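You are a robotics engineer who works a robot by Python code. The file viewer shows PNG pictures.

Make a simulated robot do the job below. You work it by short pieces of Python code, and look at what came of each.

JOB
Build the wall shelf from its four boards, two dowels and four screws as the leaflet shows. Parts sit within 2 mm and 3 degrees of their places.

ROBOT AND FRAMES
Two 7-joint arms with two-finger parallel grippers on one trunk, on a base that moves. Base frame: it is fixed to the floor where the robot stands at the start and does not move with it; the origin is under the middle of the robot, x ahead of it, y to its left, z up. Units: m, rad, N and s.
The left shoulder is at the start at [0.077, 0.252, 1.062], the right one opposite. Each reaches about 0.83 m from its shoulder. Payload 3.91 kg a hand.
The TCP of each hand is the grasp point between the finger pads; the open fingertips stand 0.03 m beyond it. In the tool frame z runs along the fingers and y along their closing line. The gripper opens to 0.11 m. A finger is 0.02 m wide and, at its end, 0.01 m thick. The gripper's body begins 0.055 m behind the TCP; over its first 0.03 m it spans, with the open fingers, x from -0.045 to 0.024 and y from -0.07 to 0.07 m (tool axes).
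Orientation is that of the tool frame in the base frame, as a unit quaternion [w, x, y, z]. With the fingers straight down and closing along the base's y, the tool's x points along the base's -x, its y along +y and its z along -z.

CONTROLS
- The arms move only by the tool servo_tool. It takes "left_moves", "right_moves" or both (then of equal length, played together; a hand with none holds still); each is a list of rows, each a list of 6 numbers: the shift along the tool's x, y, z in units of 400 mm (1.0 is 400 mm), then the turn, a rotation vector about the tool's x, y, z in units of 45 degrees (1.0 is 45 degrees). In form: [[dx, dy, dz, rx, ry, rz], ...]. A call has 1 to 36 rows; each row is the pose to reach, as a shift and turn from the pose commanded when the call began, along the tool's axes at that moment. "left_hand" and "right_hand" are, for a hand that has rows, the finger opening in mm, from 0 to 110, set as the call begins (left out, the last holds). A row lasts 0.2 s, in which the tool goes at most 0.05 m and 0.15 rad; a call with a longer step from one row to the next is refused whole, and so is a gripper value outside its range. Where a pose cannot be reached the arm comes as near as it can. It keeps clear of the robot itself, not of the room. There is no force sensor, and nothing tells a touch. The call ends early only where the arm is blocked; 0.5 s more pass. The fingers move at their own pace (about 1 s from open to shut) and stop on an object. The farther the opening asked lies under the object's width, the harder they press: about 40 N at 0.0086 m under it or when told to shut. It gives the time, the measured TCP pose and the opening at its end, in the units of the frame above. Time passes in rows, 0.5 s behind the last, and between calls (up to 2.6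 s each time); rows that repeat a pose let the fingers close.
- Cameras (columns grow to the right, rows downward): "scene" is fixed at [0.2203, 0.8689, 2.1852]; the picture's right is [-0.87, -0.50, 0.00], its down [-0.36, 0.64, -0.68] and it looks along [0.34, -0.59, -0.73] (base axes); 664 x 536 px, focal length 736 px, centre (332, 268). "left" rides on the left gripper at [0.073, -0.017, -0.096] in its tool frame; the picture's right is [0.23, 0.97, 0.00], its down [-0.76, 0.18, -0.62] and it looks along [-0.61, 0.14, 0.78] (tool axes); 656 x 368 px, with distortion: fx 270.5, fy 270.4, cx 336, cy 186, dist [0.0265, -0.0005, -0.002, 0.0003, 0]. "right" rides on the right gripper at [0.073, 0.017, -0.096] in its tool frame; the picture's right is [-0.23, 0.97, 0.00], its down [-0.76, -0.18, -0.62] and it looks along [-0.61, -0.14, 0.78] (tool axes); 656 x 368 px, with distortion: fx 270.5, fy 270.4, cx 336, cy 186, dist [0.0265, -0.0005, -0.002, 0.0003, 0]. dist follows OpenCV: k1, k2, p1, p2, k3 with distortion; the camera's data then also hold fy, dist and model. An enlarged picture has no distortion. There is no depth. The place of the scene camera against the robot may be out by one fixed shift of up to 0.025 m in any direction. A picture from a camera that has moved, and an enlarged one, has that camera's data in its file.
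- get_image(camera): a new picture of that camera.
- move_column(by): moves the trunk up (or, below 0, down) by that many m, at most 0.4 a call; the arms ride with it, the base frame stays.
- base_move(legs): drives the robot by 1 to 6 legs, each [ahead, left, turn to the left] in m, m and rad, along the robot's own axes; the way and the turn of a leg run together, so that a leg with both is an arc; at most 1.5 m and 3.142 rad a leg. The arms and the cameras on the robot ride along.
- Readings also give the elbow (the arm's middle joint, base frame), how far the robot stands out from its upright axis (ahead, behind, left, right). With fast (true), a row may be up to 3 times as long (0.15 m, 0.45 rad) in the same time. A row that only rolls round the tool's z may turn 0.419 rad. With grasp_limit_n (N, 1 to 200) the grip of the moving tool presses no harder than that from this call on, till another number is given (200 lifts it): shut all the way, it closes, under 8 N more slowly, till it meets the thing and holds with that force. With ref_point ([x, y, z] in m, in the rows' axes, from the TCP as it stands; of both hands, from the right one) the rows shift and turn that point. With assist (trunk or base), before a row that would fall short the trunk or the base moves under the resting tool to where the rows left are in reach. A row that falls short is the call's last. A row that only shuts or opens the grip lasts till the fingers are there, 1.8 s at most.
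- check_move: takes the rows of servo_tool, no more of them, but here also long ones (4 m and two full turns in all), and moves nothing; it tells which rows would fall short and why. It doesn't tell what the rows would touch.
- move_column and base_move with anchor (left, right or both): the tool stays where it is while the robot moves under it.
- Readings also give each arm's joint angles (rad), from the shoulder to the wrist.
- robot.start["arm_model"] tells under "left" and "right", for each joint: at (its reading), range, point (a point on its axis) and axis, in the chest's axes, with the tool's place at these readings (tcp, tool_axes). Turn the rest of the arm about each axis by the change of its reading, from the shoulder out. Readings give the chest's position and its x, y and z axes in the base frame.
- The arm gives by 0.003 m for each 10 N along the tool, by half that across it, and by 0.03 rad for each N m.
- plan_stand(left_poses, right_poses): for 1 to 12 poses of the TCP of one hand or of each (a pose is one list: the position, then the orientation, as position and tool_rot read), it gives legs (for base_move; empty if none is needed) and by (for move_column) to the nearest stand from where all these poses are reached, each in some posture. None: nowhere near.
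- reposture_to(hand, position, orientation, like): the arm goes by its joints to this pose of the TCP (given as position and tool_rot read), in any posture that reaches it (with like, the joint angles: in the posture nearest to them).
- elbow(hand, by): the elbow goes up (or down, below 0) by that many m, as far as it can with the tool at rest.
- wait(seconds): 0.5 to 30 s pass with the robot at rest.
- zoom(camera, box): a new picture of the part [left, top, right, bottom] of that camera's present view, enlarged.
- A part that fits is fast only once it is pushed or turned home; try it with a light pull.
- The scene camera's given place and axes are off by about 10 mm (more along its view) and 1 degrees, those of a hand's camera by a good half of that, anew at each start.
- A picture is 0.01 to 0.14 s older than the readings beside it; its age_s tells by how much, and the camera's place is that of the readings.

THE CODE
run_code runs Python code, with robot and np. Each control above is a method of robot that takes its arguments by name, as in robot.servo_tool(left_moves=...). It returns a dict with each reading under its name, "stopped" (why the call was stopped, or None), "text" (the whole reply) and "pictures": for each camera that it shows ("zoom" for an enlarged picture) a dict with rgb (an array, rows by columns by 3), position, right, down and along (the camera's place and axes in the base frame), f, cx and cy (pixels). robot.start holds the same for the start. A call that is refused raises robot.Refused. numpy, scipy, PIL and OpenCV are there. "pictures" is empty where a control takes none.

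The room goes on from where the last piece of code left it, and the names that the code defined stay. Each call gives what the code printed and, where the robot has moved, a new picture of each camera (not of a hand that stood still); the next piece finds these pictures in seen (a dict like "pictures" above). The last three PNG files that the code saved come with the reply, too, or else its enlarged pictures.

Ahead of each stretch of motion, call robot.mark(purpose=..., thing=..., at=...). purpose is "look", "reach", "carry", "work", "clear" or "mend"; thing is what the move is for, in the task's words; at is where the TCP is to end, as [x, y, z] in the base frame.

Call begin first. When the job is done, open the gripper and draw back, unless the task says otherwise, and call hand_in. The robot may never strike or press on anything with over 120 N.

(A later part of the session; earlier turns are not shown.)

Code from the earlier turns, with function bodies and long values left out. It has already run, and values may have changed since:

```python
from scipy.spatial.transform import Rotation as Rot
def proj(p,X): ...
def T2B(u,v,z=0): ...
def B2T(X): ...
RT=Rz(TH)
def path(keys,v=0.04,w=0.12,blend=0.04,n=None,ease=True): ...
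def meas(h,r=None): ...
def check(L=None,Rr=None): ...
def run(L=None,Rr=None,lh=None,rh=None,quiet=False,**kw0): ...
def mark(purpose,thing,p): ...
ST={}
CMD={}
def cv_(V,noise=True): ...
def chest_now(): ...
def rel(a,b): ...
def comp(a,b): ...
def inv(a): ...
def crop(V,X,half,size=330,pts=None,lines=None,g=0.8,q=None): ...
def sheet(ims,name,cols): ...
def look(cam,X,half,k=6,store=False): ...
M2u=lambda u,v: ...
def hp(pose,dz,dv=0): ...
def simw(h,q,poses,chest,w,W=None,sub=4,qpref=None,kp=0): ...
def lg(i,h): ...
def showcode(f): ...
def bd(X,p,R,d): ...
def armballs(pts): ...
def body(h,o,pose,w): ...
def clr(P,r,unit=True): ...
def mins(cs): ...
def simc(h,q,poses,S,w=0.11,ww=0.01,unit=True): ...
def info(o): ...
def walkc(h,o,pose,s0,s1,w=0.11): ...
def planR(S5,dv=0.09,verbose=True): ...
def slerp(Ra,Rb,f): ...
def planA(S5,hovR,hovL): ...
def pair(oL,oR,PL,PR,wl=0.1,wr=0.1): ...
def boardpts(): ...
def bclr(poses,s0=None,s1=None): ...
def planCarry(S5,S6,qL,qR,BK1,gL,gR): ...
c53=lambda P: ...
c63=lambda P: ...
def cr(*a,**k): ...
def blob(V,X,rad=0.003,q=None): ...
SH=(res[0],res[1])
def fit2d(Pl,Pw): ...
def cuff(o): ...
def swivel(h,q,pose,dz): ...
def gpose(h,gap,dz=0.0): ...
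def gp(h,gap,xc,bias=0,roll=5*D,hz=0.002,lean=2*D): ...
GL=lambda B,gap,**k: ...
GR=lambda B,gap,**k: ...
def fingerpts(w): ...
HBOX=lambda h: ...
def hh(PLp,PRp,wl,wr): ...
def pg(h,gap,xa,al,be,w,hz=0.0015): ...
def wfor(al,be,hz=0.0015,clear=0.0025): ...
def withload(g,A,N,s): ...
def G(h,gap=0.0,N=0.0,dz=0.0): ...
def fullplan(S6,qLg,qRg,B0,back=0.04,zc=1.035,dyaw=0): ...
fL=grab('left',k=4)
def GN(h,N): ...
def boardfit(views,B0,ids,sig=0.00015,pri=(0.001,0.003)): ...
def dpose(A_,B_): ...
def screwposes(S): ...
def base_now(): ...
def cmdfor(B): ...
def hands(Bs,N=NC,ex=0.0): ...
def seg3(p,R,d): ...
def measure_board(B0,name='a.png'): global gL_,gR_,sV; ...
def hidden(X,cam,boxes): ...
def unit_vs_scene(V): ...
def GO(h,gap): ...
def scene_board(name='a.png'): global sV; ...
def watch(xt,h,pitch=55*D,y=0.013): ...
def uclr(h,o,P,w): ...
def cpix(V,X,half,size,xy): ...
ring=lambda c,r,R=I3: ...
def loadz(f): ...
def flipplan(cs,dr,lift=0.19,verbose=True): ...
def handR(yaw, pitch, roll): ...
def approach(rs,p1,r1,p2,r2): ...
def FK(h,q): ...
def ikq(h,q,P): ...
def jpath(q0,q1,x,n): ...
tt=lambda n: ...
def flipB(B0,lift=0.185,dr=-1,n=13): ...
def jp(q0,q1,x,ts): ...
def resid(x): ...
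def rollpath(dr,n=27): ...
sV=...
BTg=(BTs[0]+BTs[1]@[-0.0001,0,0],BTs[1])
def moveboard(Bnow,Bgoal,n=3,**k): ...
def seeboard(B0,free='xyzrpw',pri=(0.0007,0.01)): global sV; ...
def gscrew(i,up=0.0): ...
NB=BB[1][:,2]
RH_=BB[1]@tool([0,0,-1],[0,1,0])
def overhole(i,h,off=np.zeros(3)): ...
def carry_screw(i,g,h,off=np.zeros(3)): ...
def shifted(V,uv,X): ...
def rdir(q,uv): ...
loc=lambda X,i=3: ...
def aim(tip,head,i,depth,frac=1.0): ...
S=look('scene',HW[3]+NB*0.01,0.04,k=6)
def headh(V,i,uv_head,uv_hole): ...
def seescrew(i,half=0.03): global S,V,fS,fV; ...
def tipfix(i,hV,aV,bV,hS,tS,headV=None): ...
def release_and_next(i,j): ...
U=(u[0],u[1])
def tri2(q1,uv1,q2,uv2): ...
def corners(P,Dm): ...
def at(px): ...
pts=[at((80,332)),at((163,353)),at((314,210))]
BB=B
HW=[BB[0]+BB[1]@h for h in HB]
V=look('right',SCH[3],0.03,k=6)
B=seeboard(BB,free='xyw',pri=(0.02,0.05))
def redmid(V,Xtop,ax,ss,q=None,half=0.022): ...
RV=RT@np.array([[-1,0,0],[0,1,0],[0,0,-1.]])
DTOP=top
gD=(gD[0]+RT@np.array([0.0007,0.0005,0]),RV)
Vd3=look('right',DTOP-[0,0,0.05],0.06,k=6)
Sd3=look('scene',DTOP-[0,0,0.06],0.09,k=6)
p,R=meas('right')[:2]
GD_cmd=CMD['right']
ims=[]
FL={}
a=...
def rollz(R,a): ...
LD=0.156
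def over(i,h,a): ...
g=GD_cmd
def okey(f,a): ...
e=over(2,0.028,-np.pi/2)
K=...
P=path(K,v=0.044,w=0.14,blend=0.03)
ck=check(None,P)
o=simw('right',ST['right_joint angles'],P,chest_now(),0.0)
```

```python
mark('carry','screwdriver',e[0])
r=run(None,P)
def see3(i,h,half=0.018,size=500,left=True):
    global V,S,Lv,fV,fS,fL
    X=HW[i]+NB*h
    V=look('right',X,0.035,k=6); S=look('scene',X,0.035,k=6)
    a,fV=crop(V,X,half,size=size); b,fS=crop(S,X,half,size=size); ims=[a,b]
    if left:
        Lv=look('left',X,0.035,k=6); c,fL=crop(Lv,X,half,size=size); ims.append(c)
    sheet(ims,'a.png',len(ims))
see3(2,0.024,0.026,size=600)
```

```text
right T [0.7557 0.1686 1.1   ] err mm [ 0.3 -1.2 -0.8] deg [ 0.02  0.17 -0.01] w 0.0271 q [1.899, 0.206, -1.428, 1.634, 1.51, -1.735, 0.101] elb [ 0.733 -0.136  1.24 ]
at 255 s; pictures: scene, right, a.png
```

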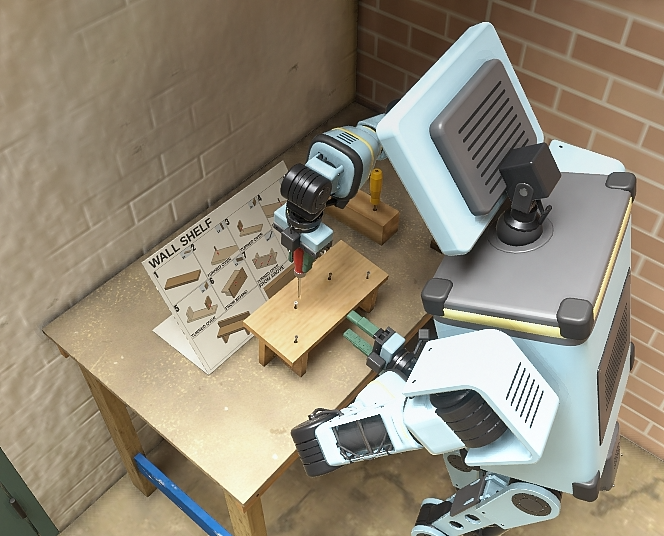

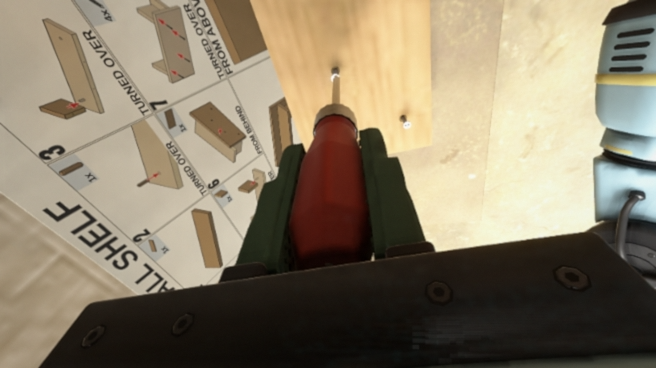

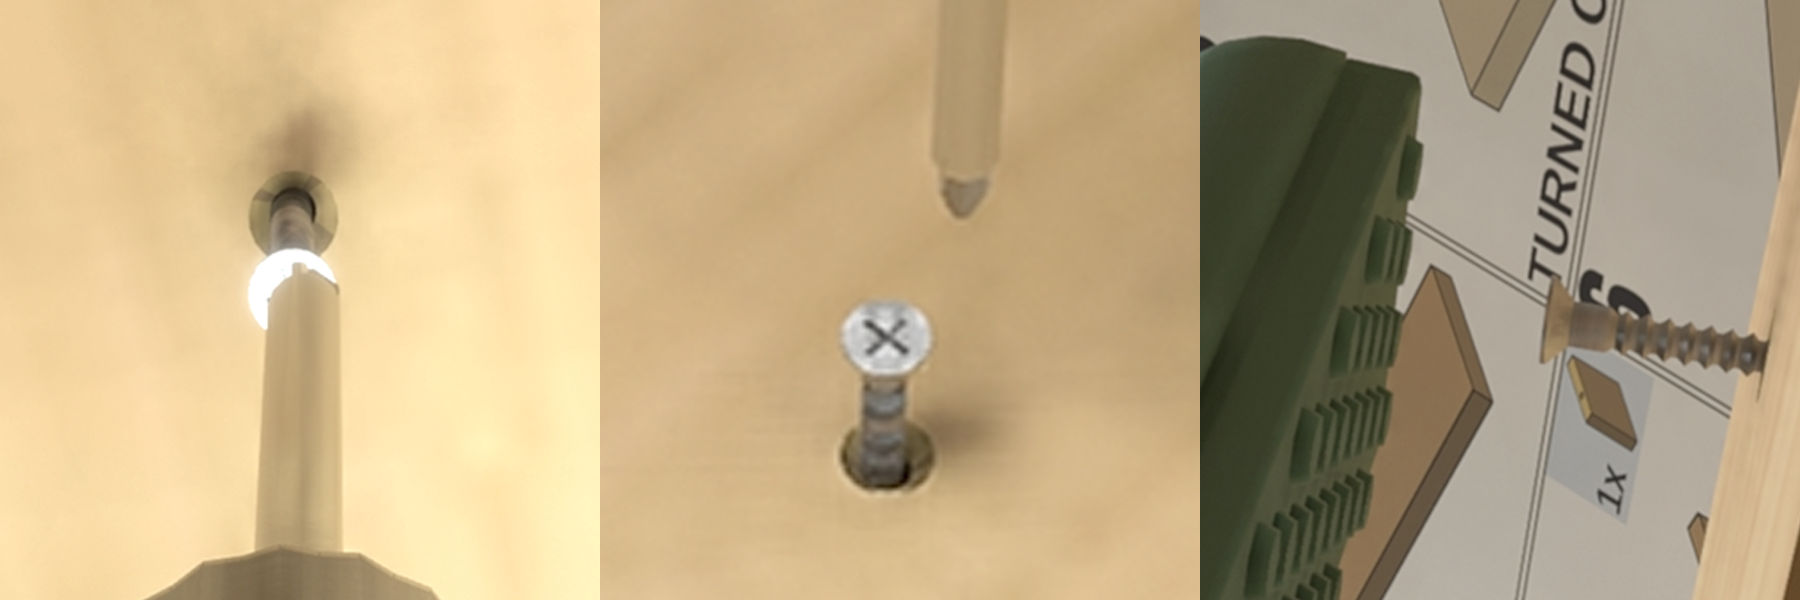

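```python
qV=shifted(V,fV((293,216)),HW[2]); qS=shifted(S,fS((288,457)),HW[2])
Hd,gap=tri2(qV,fV((293,294)),qS,fS((287,338))); print('head',BB[1].T@(Hd-HW[2])*1e3,gap)
Tp,gap=tri2(qV,fV((302,272)),qS,fS((362,219))); print('tip',BB[1].T@(Tp-HW[2])*1e3,gap)
p,R=meas('right')[:2]; print('tip in tool',R.T@(Tp-p)*1e3)
S2=look('scene',p+R[:,2]*0.08,0.09,k=6); V2=look('right',p+R[:,2]*0.1,0.05,k=6)
a,fs2=crop(S2,p+R[:,2]*0.09,0.07,size=900,lines=[(p-R[:,2]*0.04,p+R[:,2]*0.15)])
b,fv2=crop(V2,p+R[:,2]*0.09,0.04,size=900,lines=[(p-R[:,2]*0.04,p+R[:,2]*0.15)])
sheet([a,b],'a.png',2)
```

```text
head [ 1.2756 -0.2229 19.5076] 5.5894045946924465e-05
tip [-4.5107  2.1031 34.1203] 0.0003415252600104017
tip in tool [  3.3145   1.8946 149.0617]
at 255 s; pictures: a.png
```

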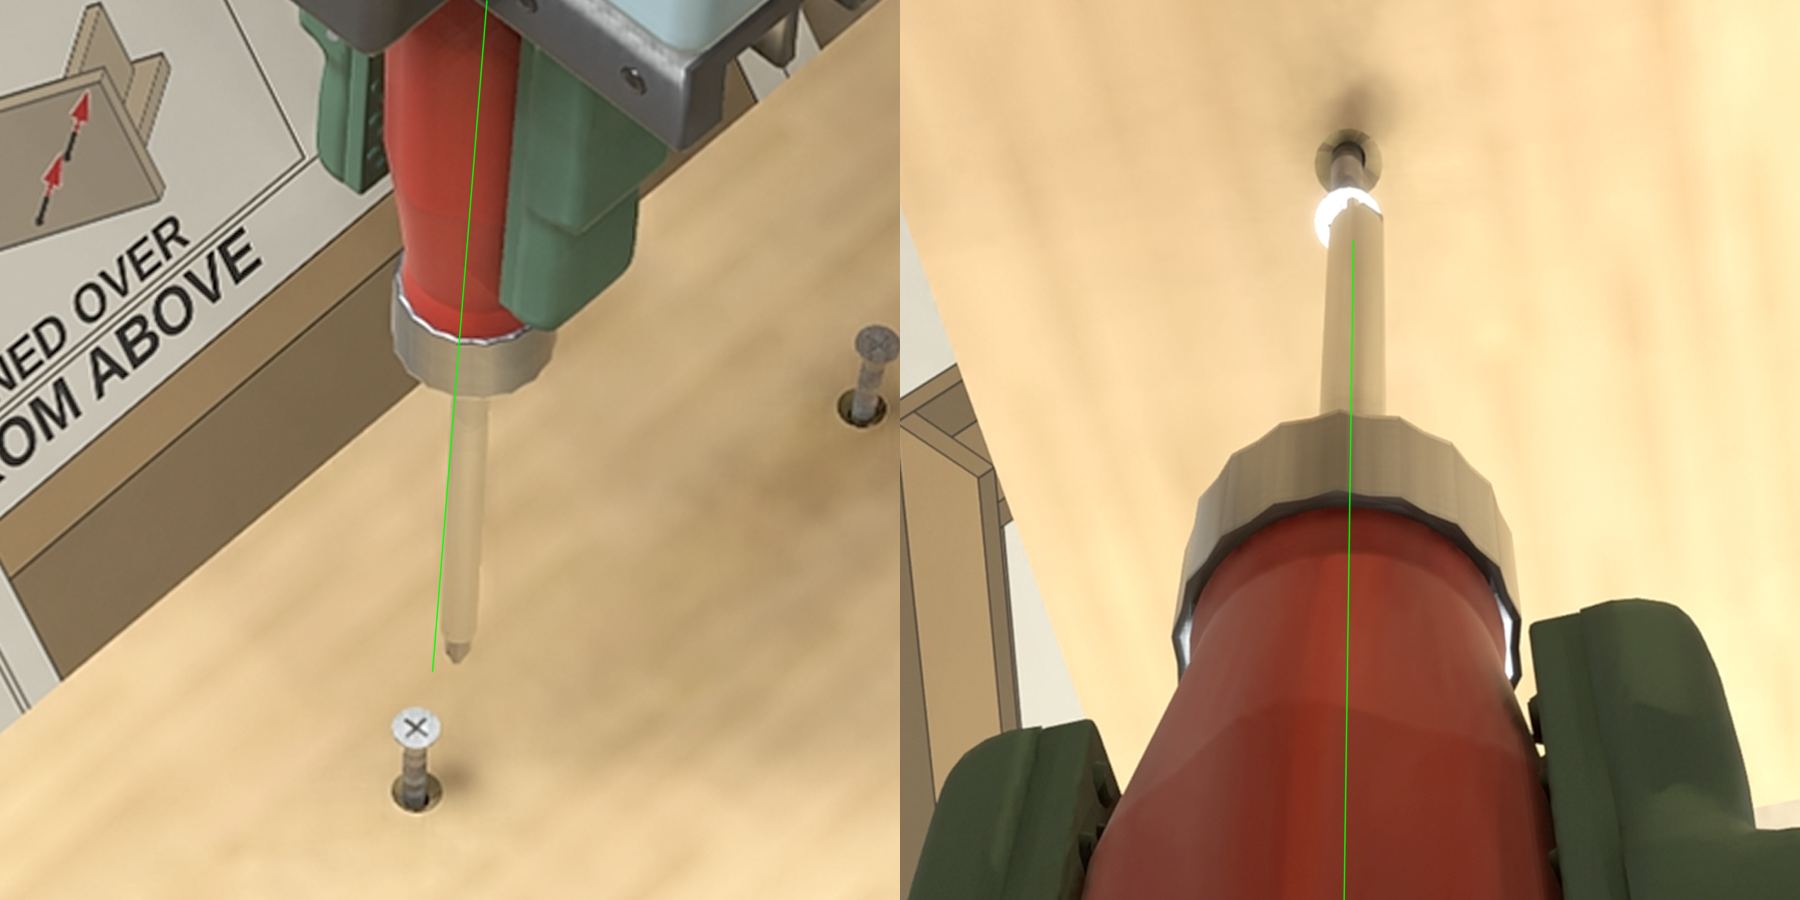

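```python
TT=np.array([0.0037,0.0013,0.149]); T0=np.array([0.0013,0.0003,0.0])
def setdrv(TT_,T0_):
    global TT,T0,DRVF
    TT,T0=TT_,T0_; z=(TT-T0)/np.linalg.norm(TT-T0); x=np.array([1.,0,0])-z*z[0]; x/=np.linalg.norm(x)
    DRVF=(TT,np.c_[x,np.cross(z,x),z])
setdrv(TT,T0)
def dp(X,a,Rb=None):
    """TCP pose with the driver's tip at X, its axis down the hole, rolled by a"""
    return comp((X,rollz(RH_ if Rb is None else Rb,a)),inv(DRVF))
def tipcmd(): return comp(CMD['right'],DRVF)[0]
BR=BB[1]
ERR=Tp-tipcmd(); print('tip offset from commanded',BR.T@ERR*1e3)
A=-np.pi/2
t=dp(Hd+NB*0.0025-ERR,A)
mid=dp(Hd+NB*0.009-ERR-BR[:,0]*0.001,A)
mark('work','screw',t[0])
r=run(None,[mid,t])
see3(2,0.02,0.014,size=600)
```

```text
tip offset from commanded [-0.8055  0.8178 -0.8797]
right T [0.7584 0.1715 1.0887] err mm [ 0.1 -1.7 -0.3] deg [0.01 0.24 0.26] w 0.0271 q [1.878, 0.208, -1.436, 1.632, 1.477, -1.702, 0.091] elb [ 0.733 -0.137  1.234]
at 256 s; pictures: scene, right, a.png
```

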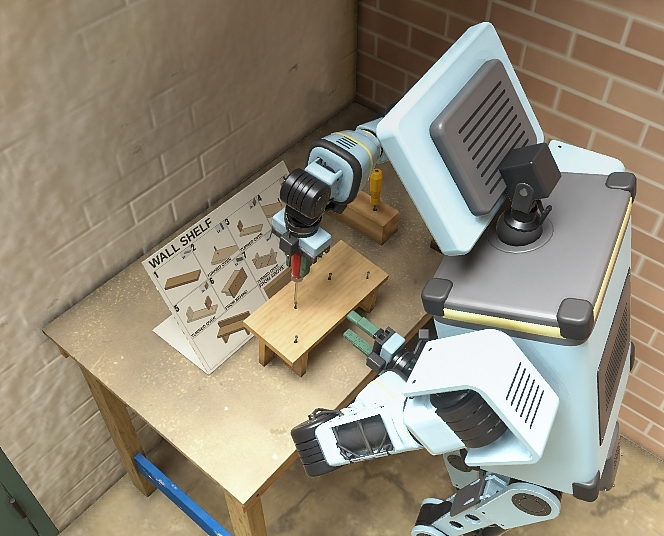

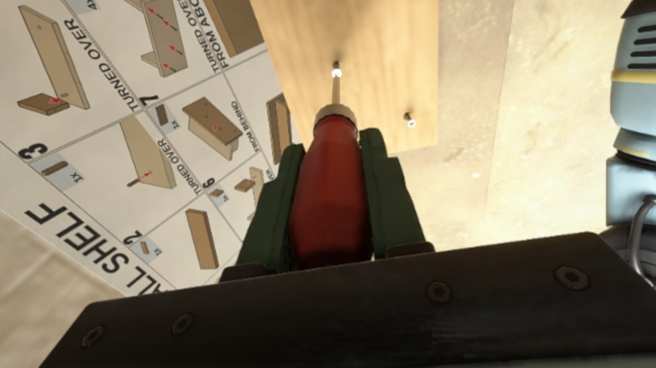

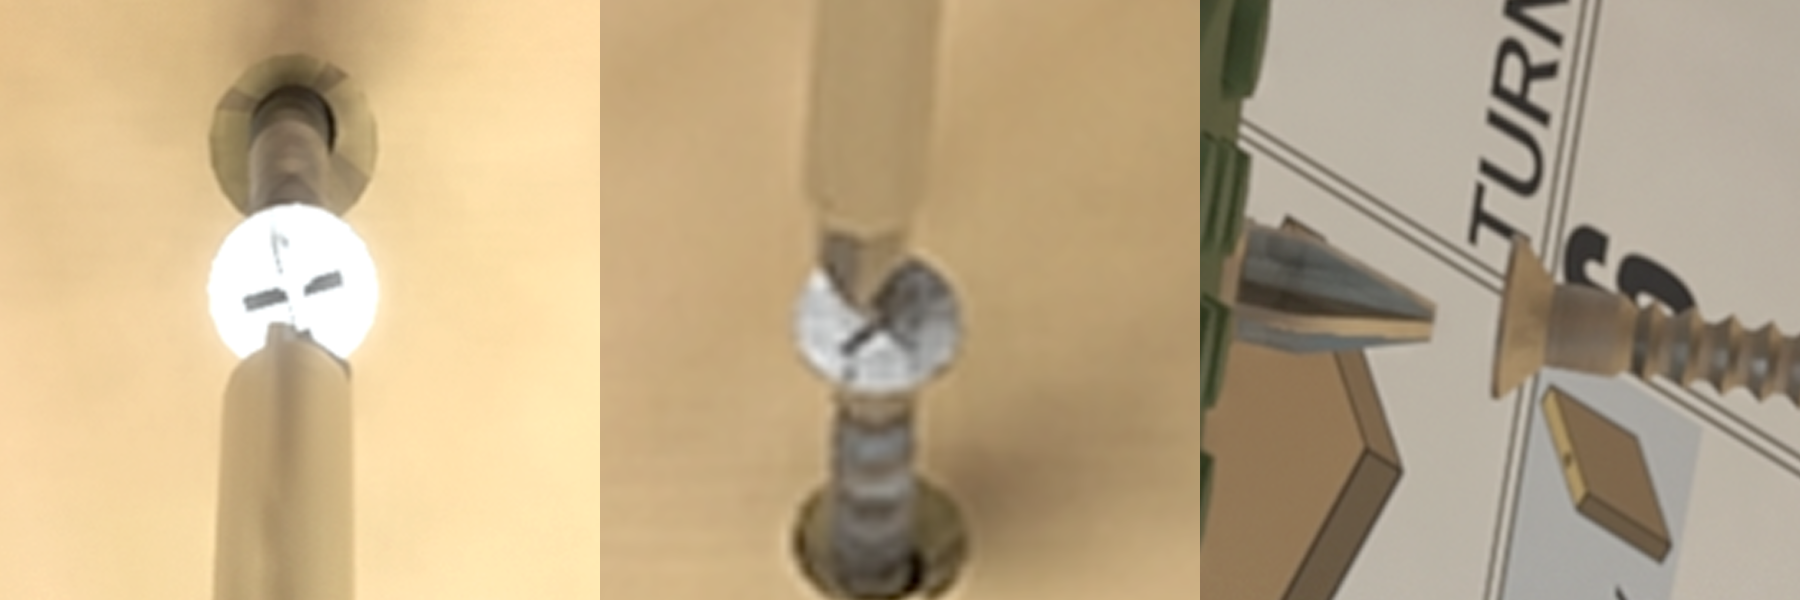

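```python
def trin(rays):
    A_=np.zeros((3,3));b=np.zeros(3)
    for o,d,w in rays:
        M=(np.eye(3)-np.outer(d,d))*w;A_+=M;b+=M@o
    X=np.linalg.solve(A_,b);return X,[round(np.linalg.norm(np.cross(X-o,d))*1e3,2) for o,d,w in rays]
qV=shifted(V,fV((294,290)),Hd); qS=shifted(S,fS((278,327)),Hd); qL=shifted(Lv,fL((303,315)),Hd)
rays=[(*rdir(qS,fS((268,306))),0.3),(*rdir(qL,fL((234,322))),1.0)]
X,res=trin(rays); print(BR.T@(X-Hd)*1e3,res, 'hand px',(proj(qV,X)[0]-fV((0,0)))/(fV((1,0))-fV((0,0)))[0])
# plane of shaft from hand camera
o,d1=rdir(qV,fV((288,370)));_,d2=rdir(qV,fV((285,590)));n=np.cross(d1,d2);n/=np.linalg.norm(n)
oL,dL=rdir(qL,fL((234,322))); t_=((o-oL)@n)/(dL@n); X2=oL+t_*dL; print(BR.T@(X2-Hd)*1e3,'hand px',(proj(qV,X2)[0]-fV((0,0)))/(fV((1,0))-fV((0,0)))[0])
p,R=meas('right')[:2]; print('tip in tool',R.T@(X2-p)*1e3)
# in the hand camera's own (tool-fixed) terms
q0=cv_(V); Xc=X2-(qV['position']-q0['position']); 
print('unshifted',R.T@(Xc-p)*1e3, 'cam in tool',R.T@(q0['position']-p))
```

```text
[1.0397 0.1616 3.0821] [np.float64(0.07), np.float64(0.02)] hand px [302.3813 332.2462]
[ 1.4237 -0.5985  3.1378] hand px [288.3448 344.7127]
tip in tool [  1.5181   0.9945 148.9978]
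unshifted [  2.8669   0.9556 150.0181] cam in tool [ 0.0705  0.018  -0.0901]
at 256 s; pictures: none, as the robot has not moved
```

```python
setdrv(np.array([0.0028,0.0008,0.1495]),np.array([0.0008,0.0001,0.0]))
tipnow=Hd+BR@np.array([0.00115,-0.0002,0.0031])
ERR=tipnow-tipcmd(); print(BR.T@ERR*1e3)
r=run(None,[dp(Hd+NB*0.001-ERR,A),dp(Hd-NB*0.003-ERR,A)])
see3(2,0.02,0.014,size=600)
```

```text
[-0.5654  1.1175  0.2023]
right T [0.7602 0.172  1.0831] err mm [ 1.1 -0.4  0.2] deg [0.24 0.2  0.28] w 0.0267 q [1.868, 0.211, -1.442, 1.632, 1.471, -1.696, 0.086] elb [ 0.73  -0.138  1.231]
at 257 s; pictures: scene, right, a.png
```

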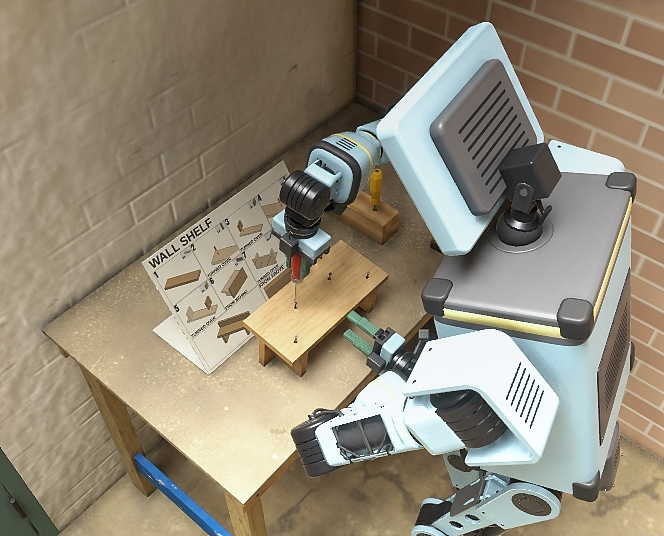

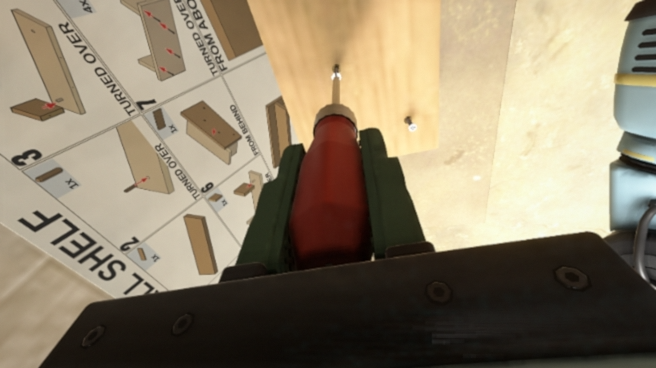

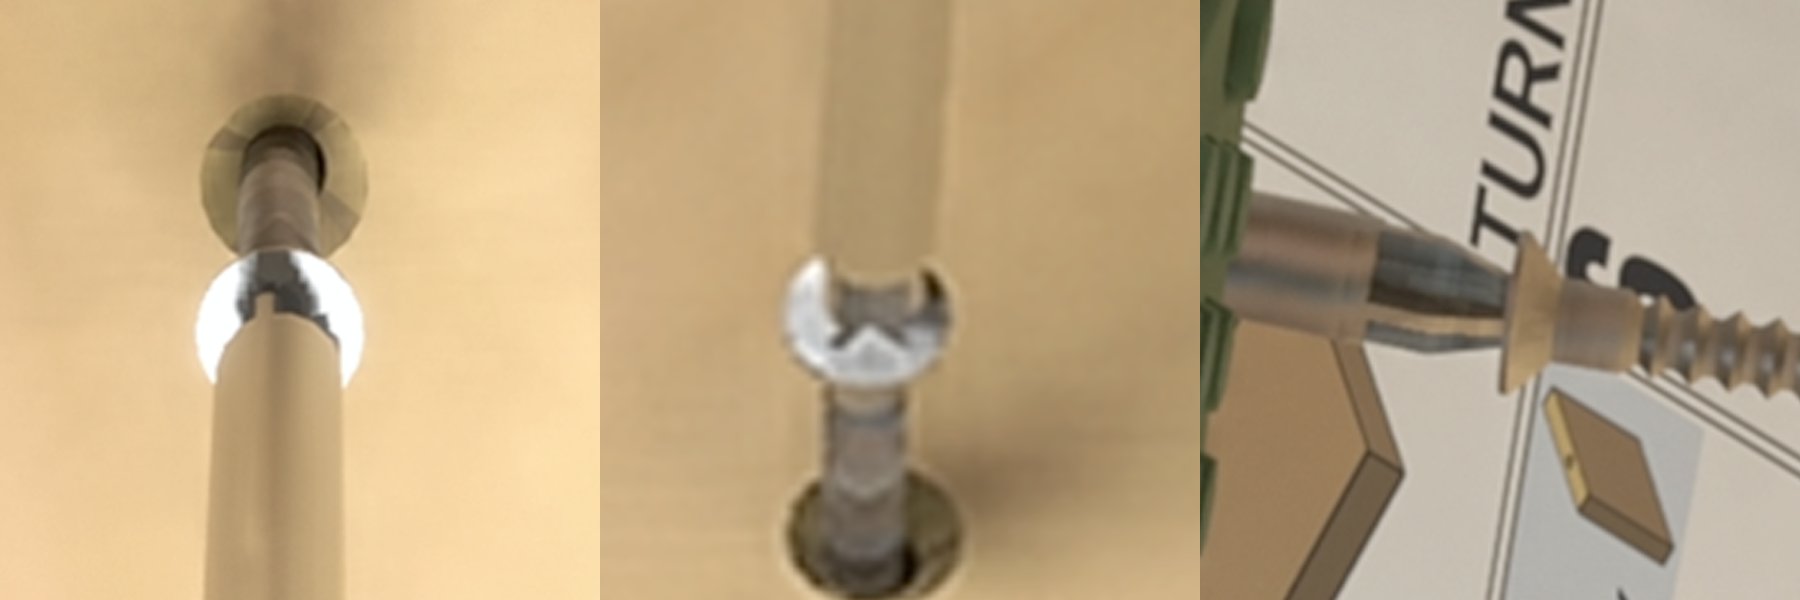

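```python
import dis
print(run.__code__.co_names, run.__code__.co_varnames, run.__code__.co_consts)
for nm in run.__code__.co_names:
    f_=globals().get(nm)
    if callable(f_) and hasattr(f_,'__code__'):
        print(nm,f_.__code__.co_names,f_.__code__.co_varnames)
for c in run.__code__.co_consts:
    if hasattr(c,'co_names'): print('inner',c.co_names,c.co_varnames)
dis.dis(run)
```

```text
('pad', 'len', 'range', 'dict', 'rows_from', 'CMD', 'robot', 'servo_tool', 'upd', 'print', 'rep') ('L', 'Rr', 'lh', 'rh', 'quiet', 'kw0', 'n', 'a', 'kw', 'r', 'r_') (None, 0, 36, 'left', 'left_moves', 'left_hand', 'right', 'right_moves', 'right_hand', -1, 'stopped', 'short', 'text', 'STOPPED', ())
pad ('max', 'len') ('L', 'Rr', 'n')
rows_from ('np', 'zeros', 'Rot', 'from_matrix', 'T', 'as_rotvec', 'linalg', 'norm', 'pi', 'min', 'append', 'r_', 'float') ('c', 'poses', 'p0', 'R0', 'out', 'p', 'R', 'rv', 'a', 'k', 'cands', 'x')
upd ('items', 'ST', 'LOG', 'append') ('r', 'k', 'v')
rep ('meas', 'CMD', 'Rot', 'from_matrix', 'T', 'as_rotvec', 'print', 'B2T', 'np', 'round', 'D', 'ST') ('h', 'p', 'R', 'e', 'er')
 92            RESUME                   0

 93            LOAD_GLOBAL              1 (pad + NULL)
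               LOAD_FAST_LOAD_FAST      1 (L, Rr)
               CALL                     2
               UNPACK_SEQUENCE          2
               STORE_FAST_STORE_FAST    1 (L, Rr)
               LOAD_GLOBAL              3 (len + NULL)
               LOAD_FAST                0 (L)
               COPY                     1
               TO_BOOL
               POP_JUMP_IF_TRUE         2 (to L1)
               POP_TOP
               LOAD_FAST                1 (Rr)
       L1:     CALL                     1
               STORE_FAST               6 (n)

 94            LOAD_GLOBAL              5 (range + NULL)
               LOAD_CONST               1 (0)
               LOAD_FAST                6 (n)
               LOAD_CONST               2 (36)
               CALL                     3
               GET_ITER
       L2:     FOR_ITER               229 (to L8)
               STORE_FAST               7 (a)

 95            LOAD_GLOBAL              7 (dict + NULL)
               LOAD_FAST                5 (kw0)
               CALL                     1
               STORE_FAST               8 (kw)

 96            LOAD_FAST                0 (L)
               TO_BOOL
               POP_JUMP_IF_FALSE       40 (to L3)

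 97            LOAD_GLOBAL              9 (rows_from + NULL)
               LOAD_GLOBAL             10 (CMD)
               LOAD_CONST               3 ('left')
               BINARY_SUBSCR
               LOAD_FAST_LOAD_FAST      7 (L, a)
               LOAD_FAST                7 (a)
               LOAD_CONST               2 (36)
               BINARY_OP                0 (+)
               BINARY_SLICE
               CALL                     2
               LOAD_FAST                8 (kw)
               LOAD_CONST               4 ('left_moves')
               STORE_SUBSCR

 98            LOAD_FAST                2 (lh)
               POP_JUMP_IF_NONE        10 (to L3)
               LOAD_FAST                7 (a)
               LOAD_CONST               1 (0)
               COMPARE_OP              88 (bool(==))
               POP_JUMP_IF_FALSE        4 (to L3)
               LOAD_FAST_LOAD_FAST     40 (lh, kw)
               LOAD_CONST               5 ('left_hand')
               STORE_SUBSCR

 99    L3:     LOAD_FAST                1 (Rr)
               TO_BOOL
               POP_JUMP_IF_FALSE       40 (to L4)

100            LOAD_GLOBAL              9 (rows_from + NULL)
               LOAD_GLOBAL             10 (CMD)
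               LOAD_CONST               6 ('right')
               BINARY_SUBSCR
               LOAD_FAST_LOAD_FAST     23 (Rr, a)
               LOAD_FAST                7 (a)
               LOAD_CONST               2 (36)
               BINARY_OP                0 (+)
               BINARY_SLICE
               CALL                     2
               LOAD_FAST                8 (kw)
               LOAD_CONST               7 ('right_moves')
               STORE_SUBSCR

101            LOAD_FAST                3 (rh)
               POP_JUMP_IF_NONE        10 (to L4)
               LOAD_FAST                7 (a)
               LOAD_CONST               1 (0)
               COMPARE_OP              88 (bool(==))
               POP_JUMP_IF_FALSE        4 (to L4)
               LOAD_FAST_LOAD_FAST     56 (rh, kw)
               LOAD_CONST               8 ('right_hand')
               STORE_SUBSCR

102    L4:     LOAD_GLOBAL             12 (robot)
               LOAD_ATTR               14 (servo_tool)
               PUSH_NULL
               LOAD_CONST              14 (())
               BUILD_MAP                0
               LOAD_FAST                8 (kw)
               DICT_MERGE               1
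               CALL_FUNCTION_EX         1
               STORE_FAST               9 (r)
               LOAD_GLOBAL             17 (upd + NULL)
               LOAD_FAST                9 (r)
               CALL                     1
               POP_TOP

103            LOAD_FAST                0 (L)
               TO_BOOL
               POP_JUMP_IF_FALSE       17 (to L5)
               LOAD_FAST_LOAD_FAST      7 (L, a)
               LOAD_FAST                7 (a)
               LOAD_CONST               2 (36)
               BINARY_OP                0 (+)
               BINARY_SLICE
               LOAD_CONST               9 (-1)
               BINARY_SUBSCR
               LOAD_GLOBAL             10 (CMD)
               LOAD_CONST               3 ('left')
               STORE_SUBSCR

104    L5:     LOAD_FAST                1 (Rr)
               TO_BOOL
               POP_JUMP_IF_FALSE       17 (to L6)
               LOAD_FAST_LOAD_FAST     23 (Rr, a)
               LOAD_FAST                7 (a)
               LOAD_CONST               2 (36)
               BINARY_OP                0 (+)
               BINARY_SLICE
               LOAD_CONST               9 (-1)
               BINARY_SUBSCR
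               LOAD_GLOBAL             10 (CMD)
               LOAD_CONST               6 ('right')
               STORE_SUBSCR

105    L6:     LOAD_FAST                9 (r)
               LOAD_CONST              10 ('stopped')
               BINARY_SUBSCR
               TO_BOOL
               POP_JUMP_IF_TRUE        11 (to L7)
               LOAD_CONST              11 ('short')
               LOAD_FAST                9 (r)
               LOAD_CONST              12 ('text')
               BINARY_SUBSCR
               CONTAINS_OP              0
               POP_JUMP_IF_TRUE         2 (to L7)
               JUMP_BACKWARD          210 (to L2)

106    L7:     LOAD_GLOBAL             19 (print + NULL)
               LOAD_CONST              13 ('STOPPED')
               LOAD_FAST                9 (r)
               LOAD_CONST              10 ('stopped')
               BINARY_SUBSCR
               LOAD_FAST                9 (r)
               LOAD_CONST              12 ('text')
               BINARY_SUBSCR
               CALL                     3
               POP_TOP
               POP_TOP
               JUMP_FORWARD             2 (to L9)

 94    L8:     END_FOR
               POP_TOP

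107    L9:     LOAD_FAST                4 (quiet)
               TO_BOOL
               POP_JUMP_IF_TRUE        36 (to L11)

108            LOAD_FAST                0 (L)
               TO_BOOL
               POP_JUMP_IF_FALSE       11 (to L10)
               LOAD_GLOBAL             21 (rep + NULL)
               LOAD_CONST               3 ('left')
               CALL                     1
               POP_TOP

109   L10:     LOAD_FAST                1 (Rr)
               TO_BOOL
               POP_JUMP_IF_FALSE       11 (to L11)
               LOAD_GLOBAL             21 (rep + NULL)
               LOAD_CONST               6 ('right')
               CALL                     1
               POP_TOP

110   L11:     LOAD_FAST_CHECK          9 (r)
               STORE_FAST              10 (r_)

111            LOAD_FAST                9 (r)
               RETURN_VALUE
at 257 s; pictures: none, as the robot has not moved
```

```python
ERR=BR@np.array([-0.0001,0.0007,0.0002])
AX={2:HW[2]+BR@np.array([0.0,-0.0006,0])}
PITCH=0.0018
def strokeP(i,a0,a1,z0,z1,step=0.41):
    n=int(np.ceil(abs(a1-a0)/step-1e-9))
    return [dp(AX[i]+NB*(z0+(z1-z0)*k/n)-ERR,a0+(a1-a0)*k/n) for k in range(1,n+1)]
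def go(P,**kw):
    try: return run(None,P,**kw)
    except robot.Refused as e:
        print('refused:',str(e)[:200]); return None
Z=0.0192-0.0025-0.0045
P=[dp(AX[2]+BR[:,0]*0.0006+NB*(Z+0.002)-ERR,A),dp(AX[2]+BR[:,0]*0.0003+NB*Z-ERR,A)]+strokeP(2,A,A+2.8,Z,Z-0.0008)
print(check(None,P)[:200])
r=go(P)
if r is None: r=go(P,fast=True)
A=A+2.8; Z-=0.0008
see3(2,0.016,0.018,size=600)
print(r['text'][-900:])
```

```text
every row is in reach
right T [0.7607 0.1683 1.0818] err mm [ 1.  -0.7  3.9] deg [ 0.18 -0.04  0.39] w 0.0267 q [1.782, 0.188, -1.337, 1.623, 1.389, -1.817, 2.869] elb [ 0.733 -0.131  1.206]
clock: 258.7
left_position: [0.6549, 0.0061, 0.8925]
left_tool_rot: [-0.476, 0.423, -0.511, 0.577]
left_width: 0.0625
left_joint angles: [1.087, 0.194, -2.1, 1.834, -1.018, -1.785, -2.869]
left_elbow: [0.559, 0.3134, 0.9788]
right_position: [0.7782, 0.0364, 1.0818]
right_tool_rot: [0.055, 0.649, 0.759, 0.025]
right_width: 0.0267
right_joint angles: [1.782, 0.188, -1.337, 1.623, 1.389, -1.817, 2.869]
right_elbow: [0.7005, -0.2534, 1.2064]
right joints allow a turn about the tool's z of: [0.175, -5.76]
trunk travel left (down, up): [-0.475, 0.039]
robot x, y, heading: [0.3149, 0.0067, 0.065]
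stands out: [0.513, 0.28, 0.356, 0.349]
chest position: [0.3307, 0.0094, 1.2271]
chest axes: [[0.9585, 0.0602, -0.2788], [-0.0627, 0.998, 0.0], [0.2782, 0.0175, 0.9604]]
at 259 s; pictures: scene, right, a.png
```

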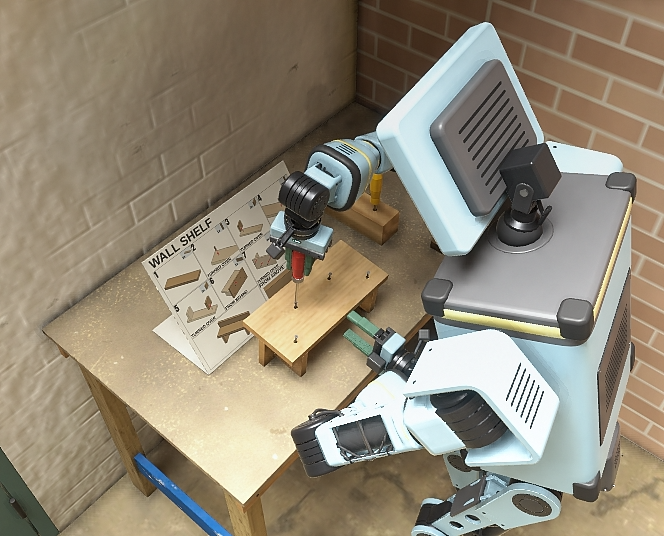

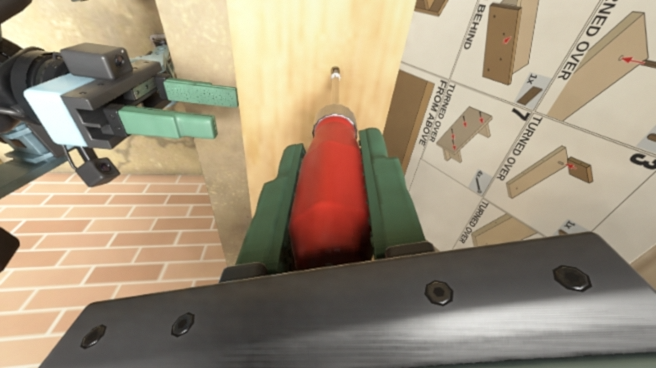

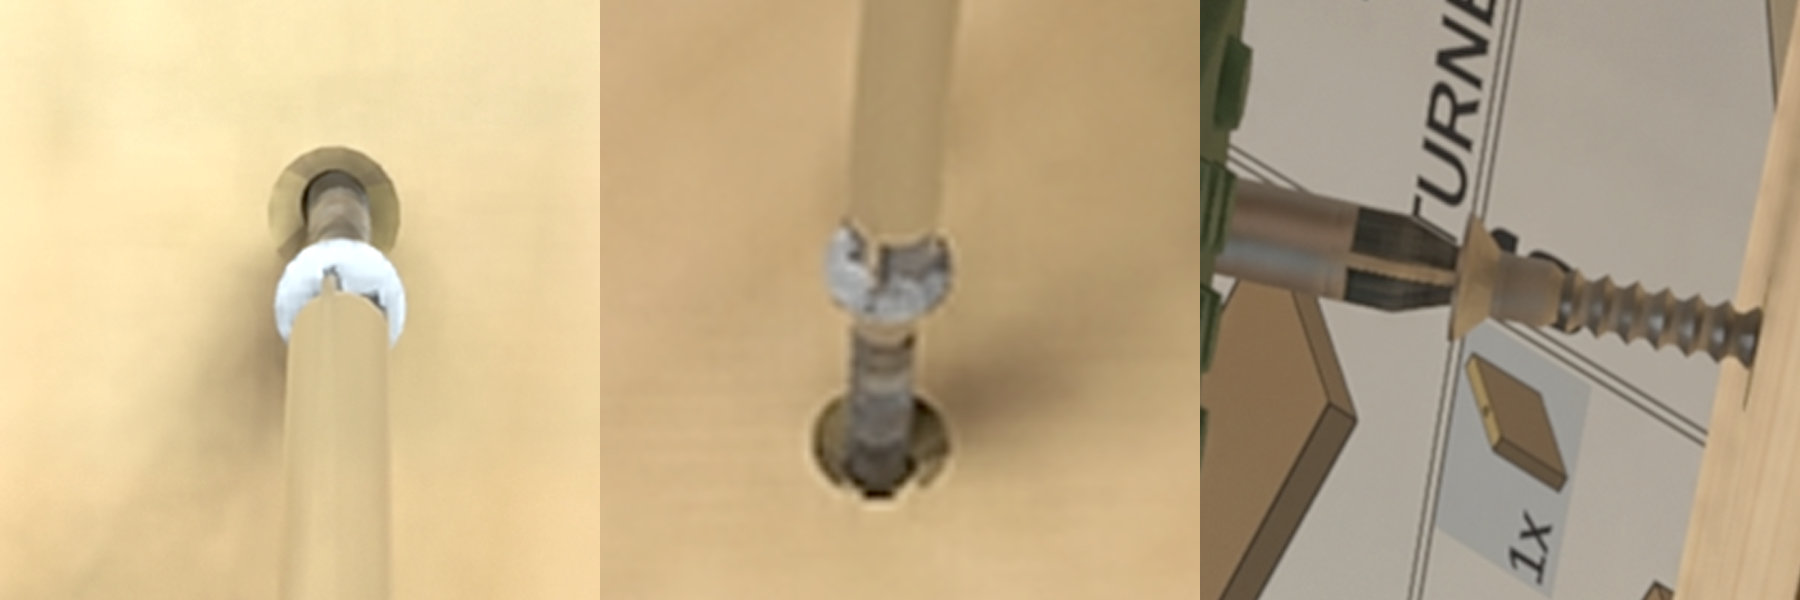

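```python
r=go(strokeP(2,A,A-0.8,Z,Z)); A-=0.8
see3(2,0.016,0.018,size=600)
```

```text
right T [0.7613 0.1705 1.0817] err mm [1.1 1.2 3.8] deg [ 0.02 -0.23 -0.11] w 0.0267 q [1.815, 0.192, -1.381, 1.623, 1.41, -1.777, 2.086] elb [ 0.731 -0.132  1.212]
at 260 s; pictures: scene, right, a.png
```

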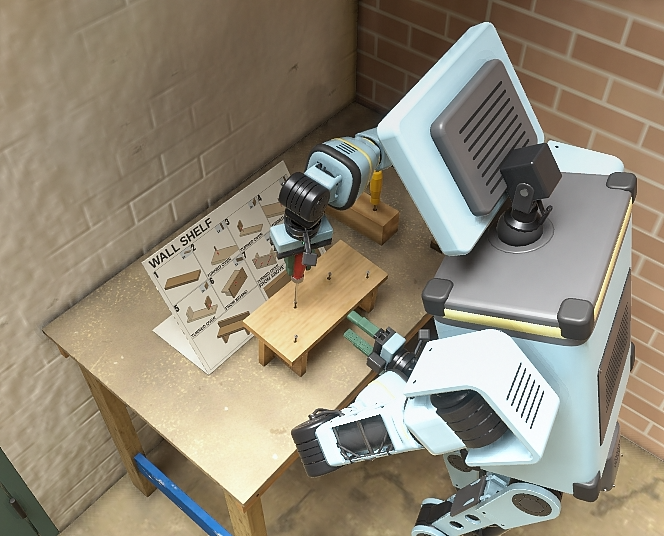

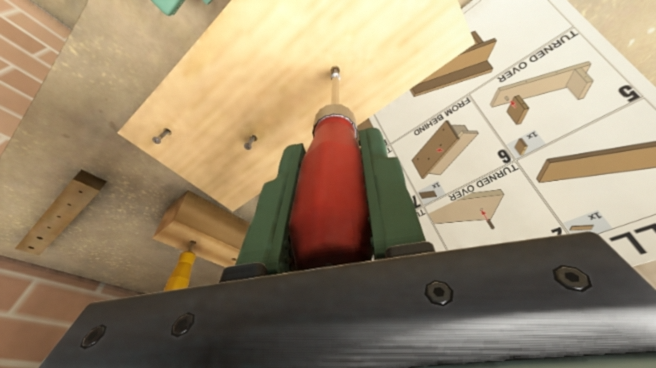

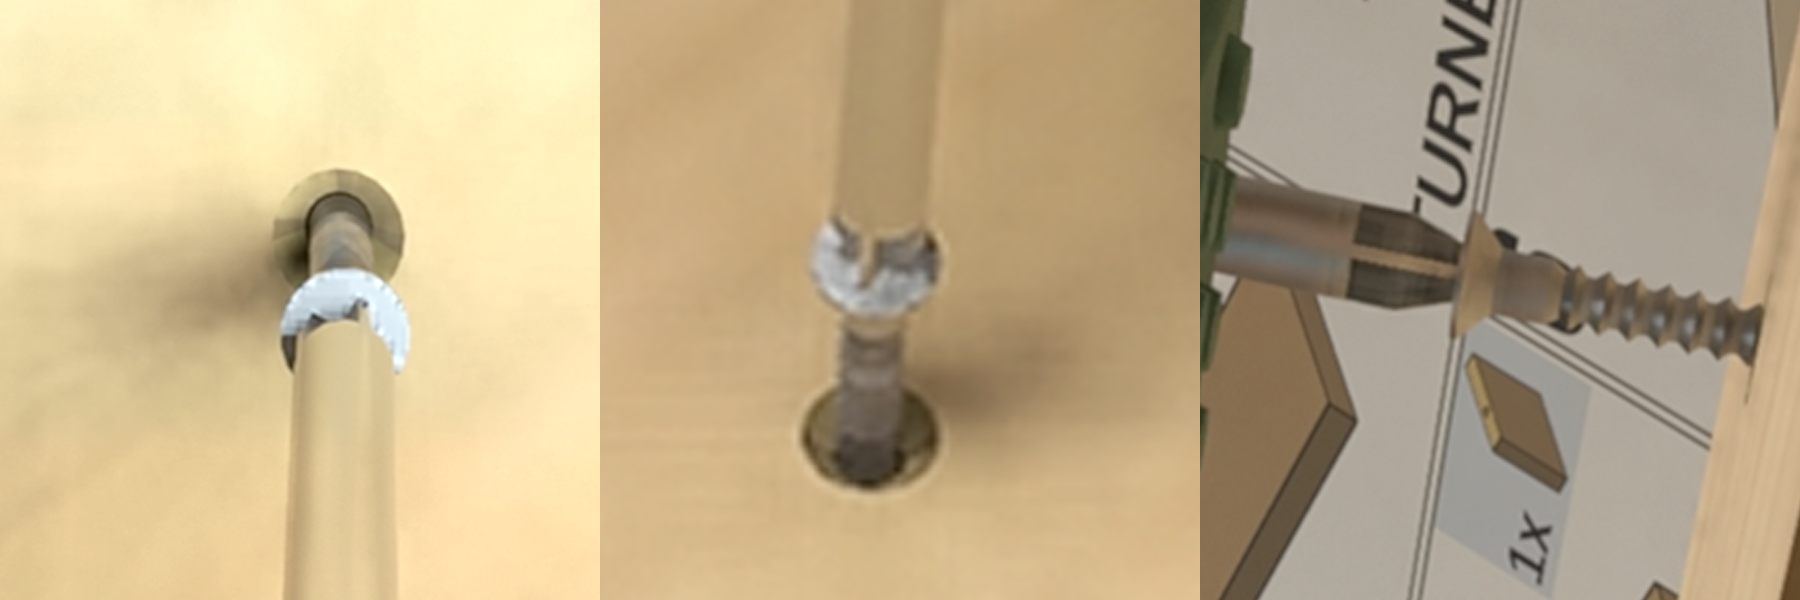

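```python
def status():
    global B,U
    B=seeboard(BB,free='xyw',pri=(0.02,0.05))
    u=unit_vs_scene(sV); U=(u[0],u[1]); BTn=comp(U,rel(SH,BTg))
    print('unit moved',dpose(BTn,BTg),'| board vs unit',dpose(B,BTn))
    return B,BTn
B,BTn=status()
ims=[]
for X_ in pts: ims.append(cr(sV,X_+[0,0,0.008],0.018,size=400,pts=[X_]))
for i in (0,1,3): ims.append(cr(sV,HW[i]+NB*0.01,0.018,size=400,pts=[HW[i],HW[i]+NB*0.0193]))
sheet(ims,'a.png',3)
```

```text
board vs place mm [ 0.46 -0.97 -0.  ] deg [ 0.    0.   -0.22]
fit [0.7856 0.1135 0.8507] rv [ -1.02 -96.85  -0.85] n [192] med 0.18 moved [ 0.58 -0.05 -0.97] sd [0.06 0.07 0.3 ]
unit moved mm [-0.01 -0.58 -0.07] deg [ 0.    0.01 -0.05] | board vs unit mm [ 0.47 -0.39  0.07] deg [-0.   -0.01 -0.16]
at 260 s; pictures: a.png
```

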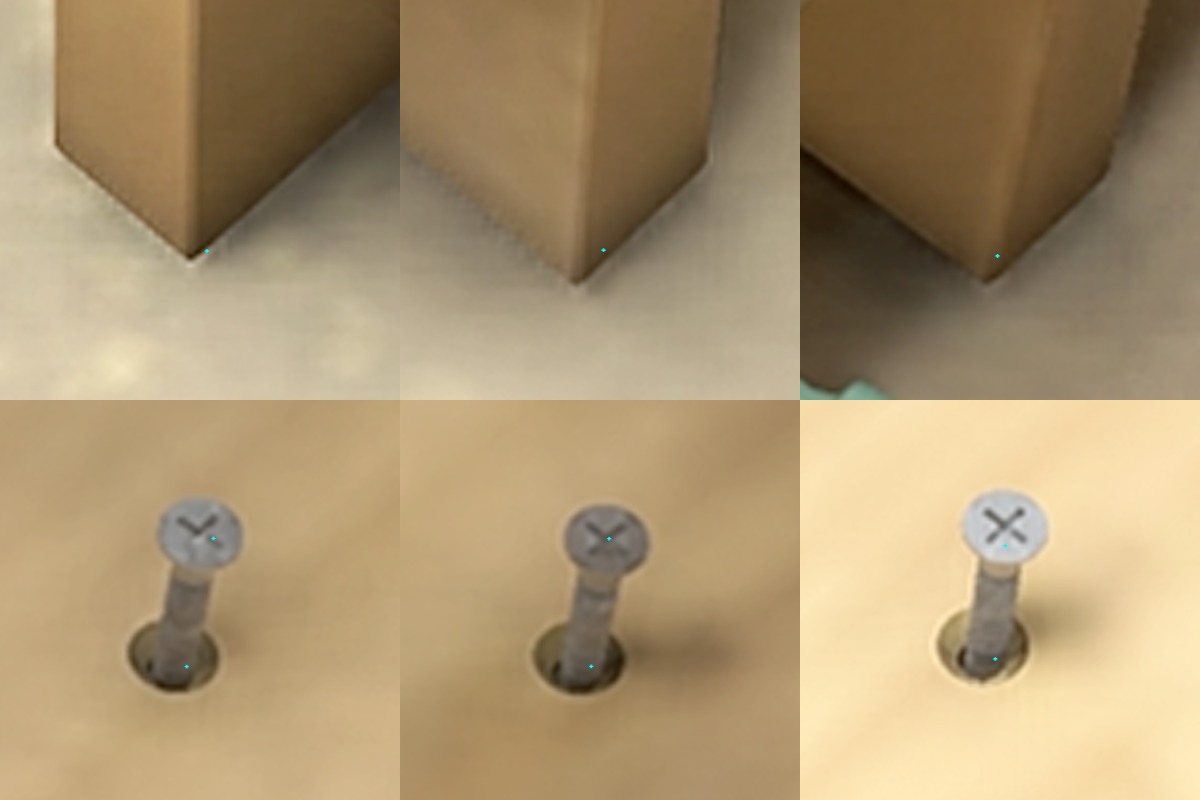

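```python
AX[2]=AX[2]+BR@np.array([-0.0004,0.0005,0])
def tipmeas(): return comp(meas('right')[:2],DRVF)[0]
def tiph(i): return (tipmeas()-HW[i])@NB
print('tip height by readings',tiph(2)*1e3)
ALO,AHI=-4.45,1.22
Z1=Z-0.001
P=strokeP(2,A,ALO,Z,Z1)+strokeP(2,ALO,AHI,Z1,Z1-0.0016)
print(len(P),check(None,P)[:300])
r=go(P); A=AHI; Z=Z1-0.0016
print('tip height by readings',tiph(2)*1e3,'cmd',Z*1e3)
see3(2,0.014,0.018,size=600)
B,BTn=status()
```

```text
tip height by readings 14.8237117660712
26 every row is in reach
right T [0.7588 0.1684 1.0801] err mm [-0.7 -0.2  4.9] deg [-0.07 -0.28  0.51] w 0.0267 q [1.787, 0.188, -1.346, 1.623, 1.391, -1.81, 2.861] elb [ 0.731 -0.13   1.204]
tip height by readings 13.525789083656772 cmd 8.799999999999999
board vs place mm [ 0.54 -0.59  0.  ] deg [ 0.    0.   -0.26]
fit [0.7855 0.1136 0.8507] rv [ -1.06 -96.85  -0.9 ] n [191] med 0.175 moved [ 0.5  -0.   -1.92] sd [0.06 0.08 0.3 ]
unit moved mm [ 0.05 -0.5  -0.06] deg [ 0.    0.01 -0.11] | board vs unit mm [ 0.49 -0.09  0.06] deg [-0.   -0.01 -0.16]
at 265 s; pictures: scene, right, a.png
```

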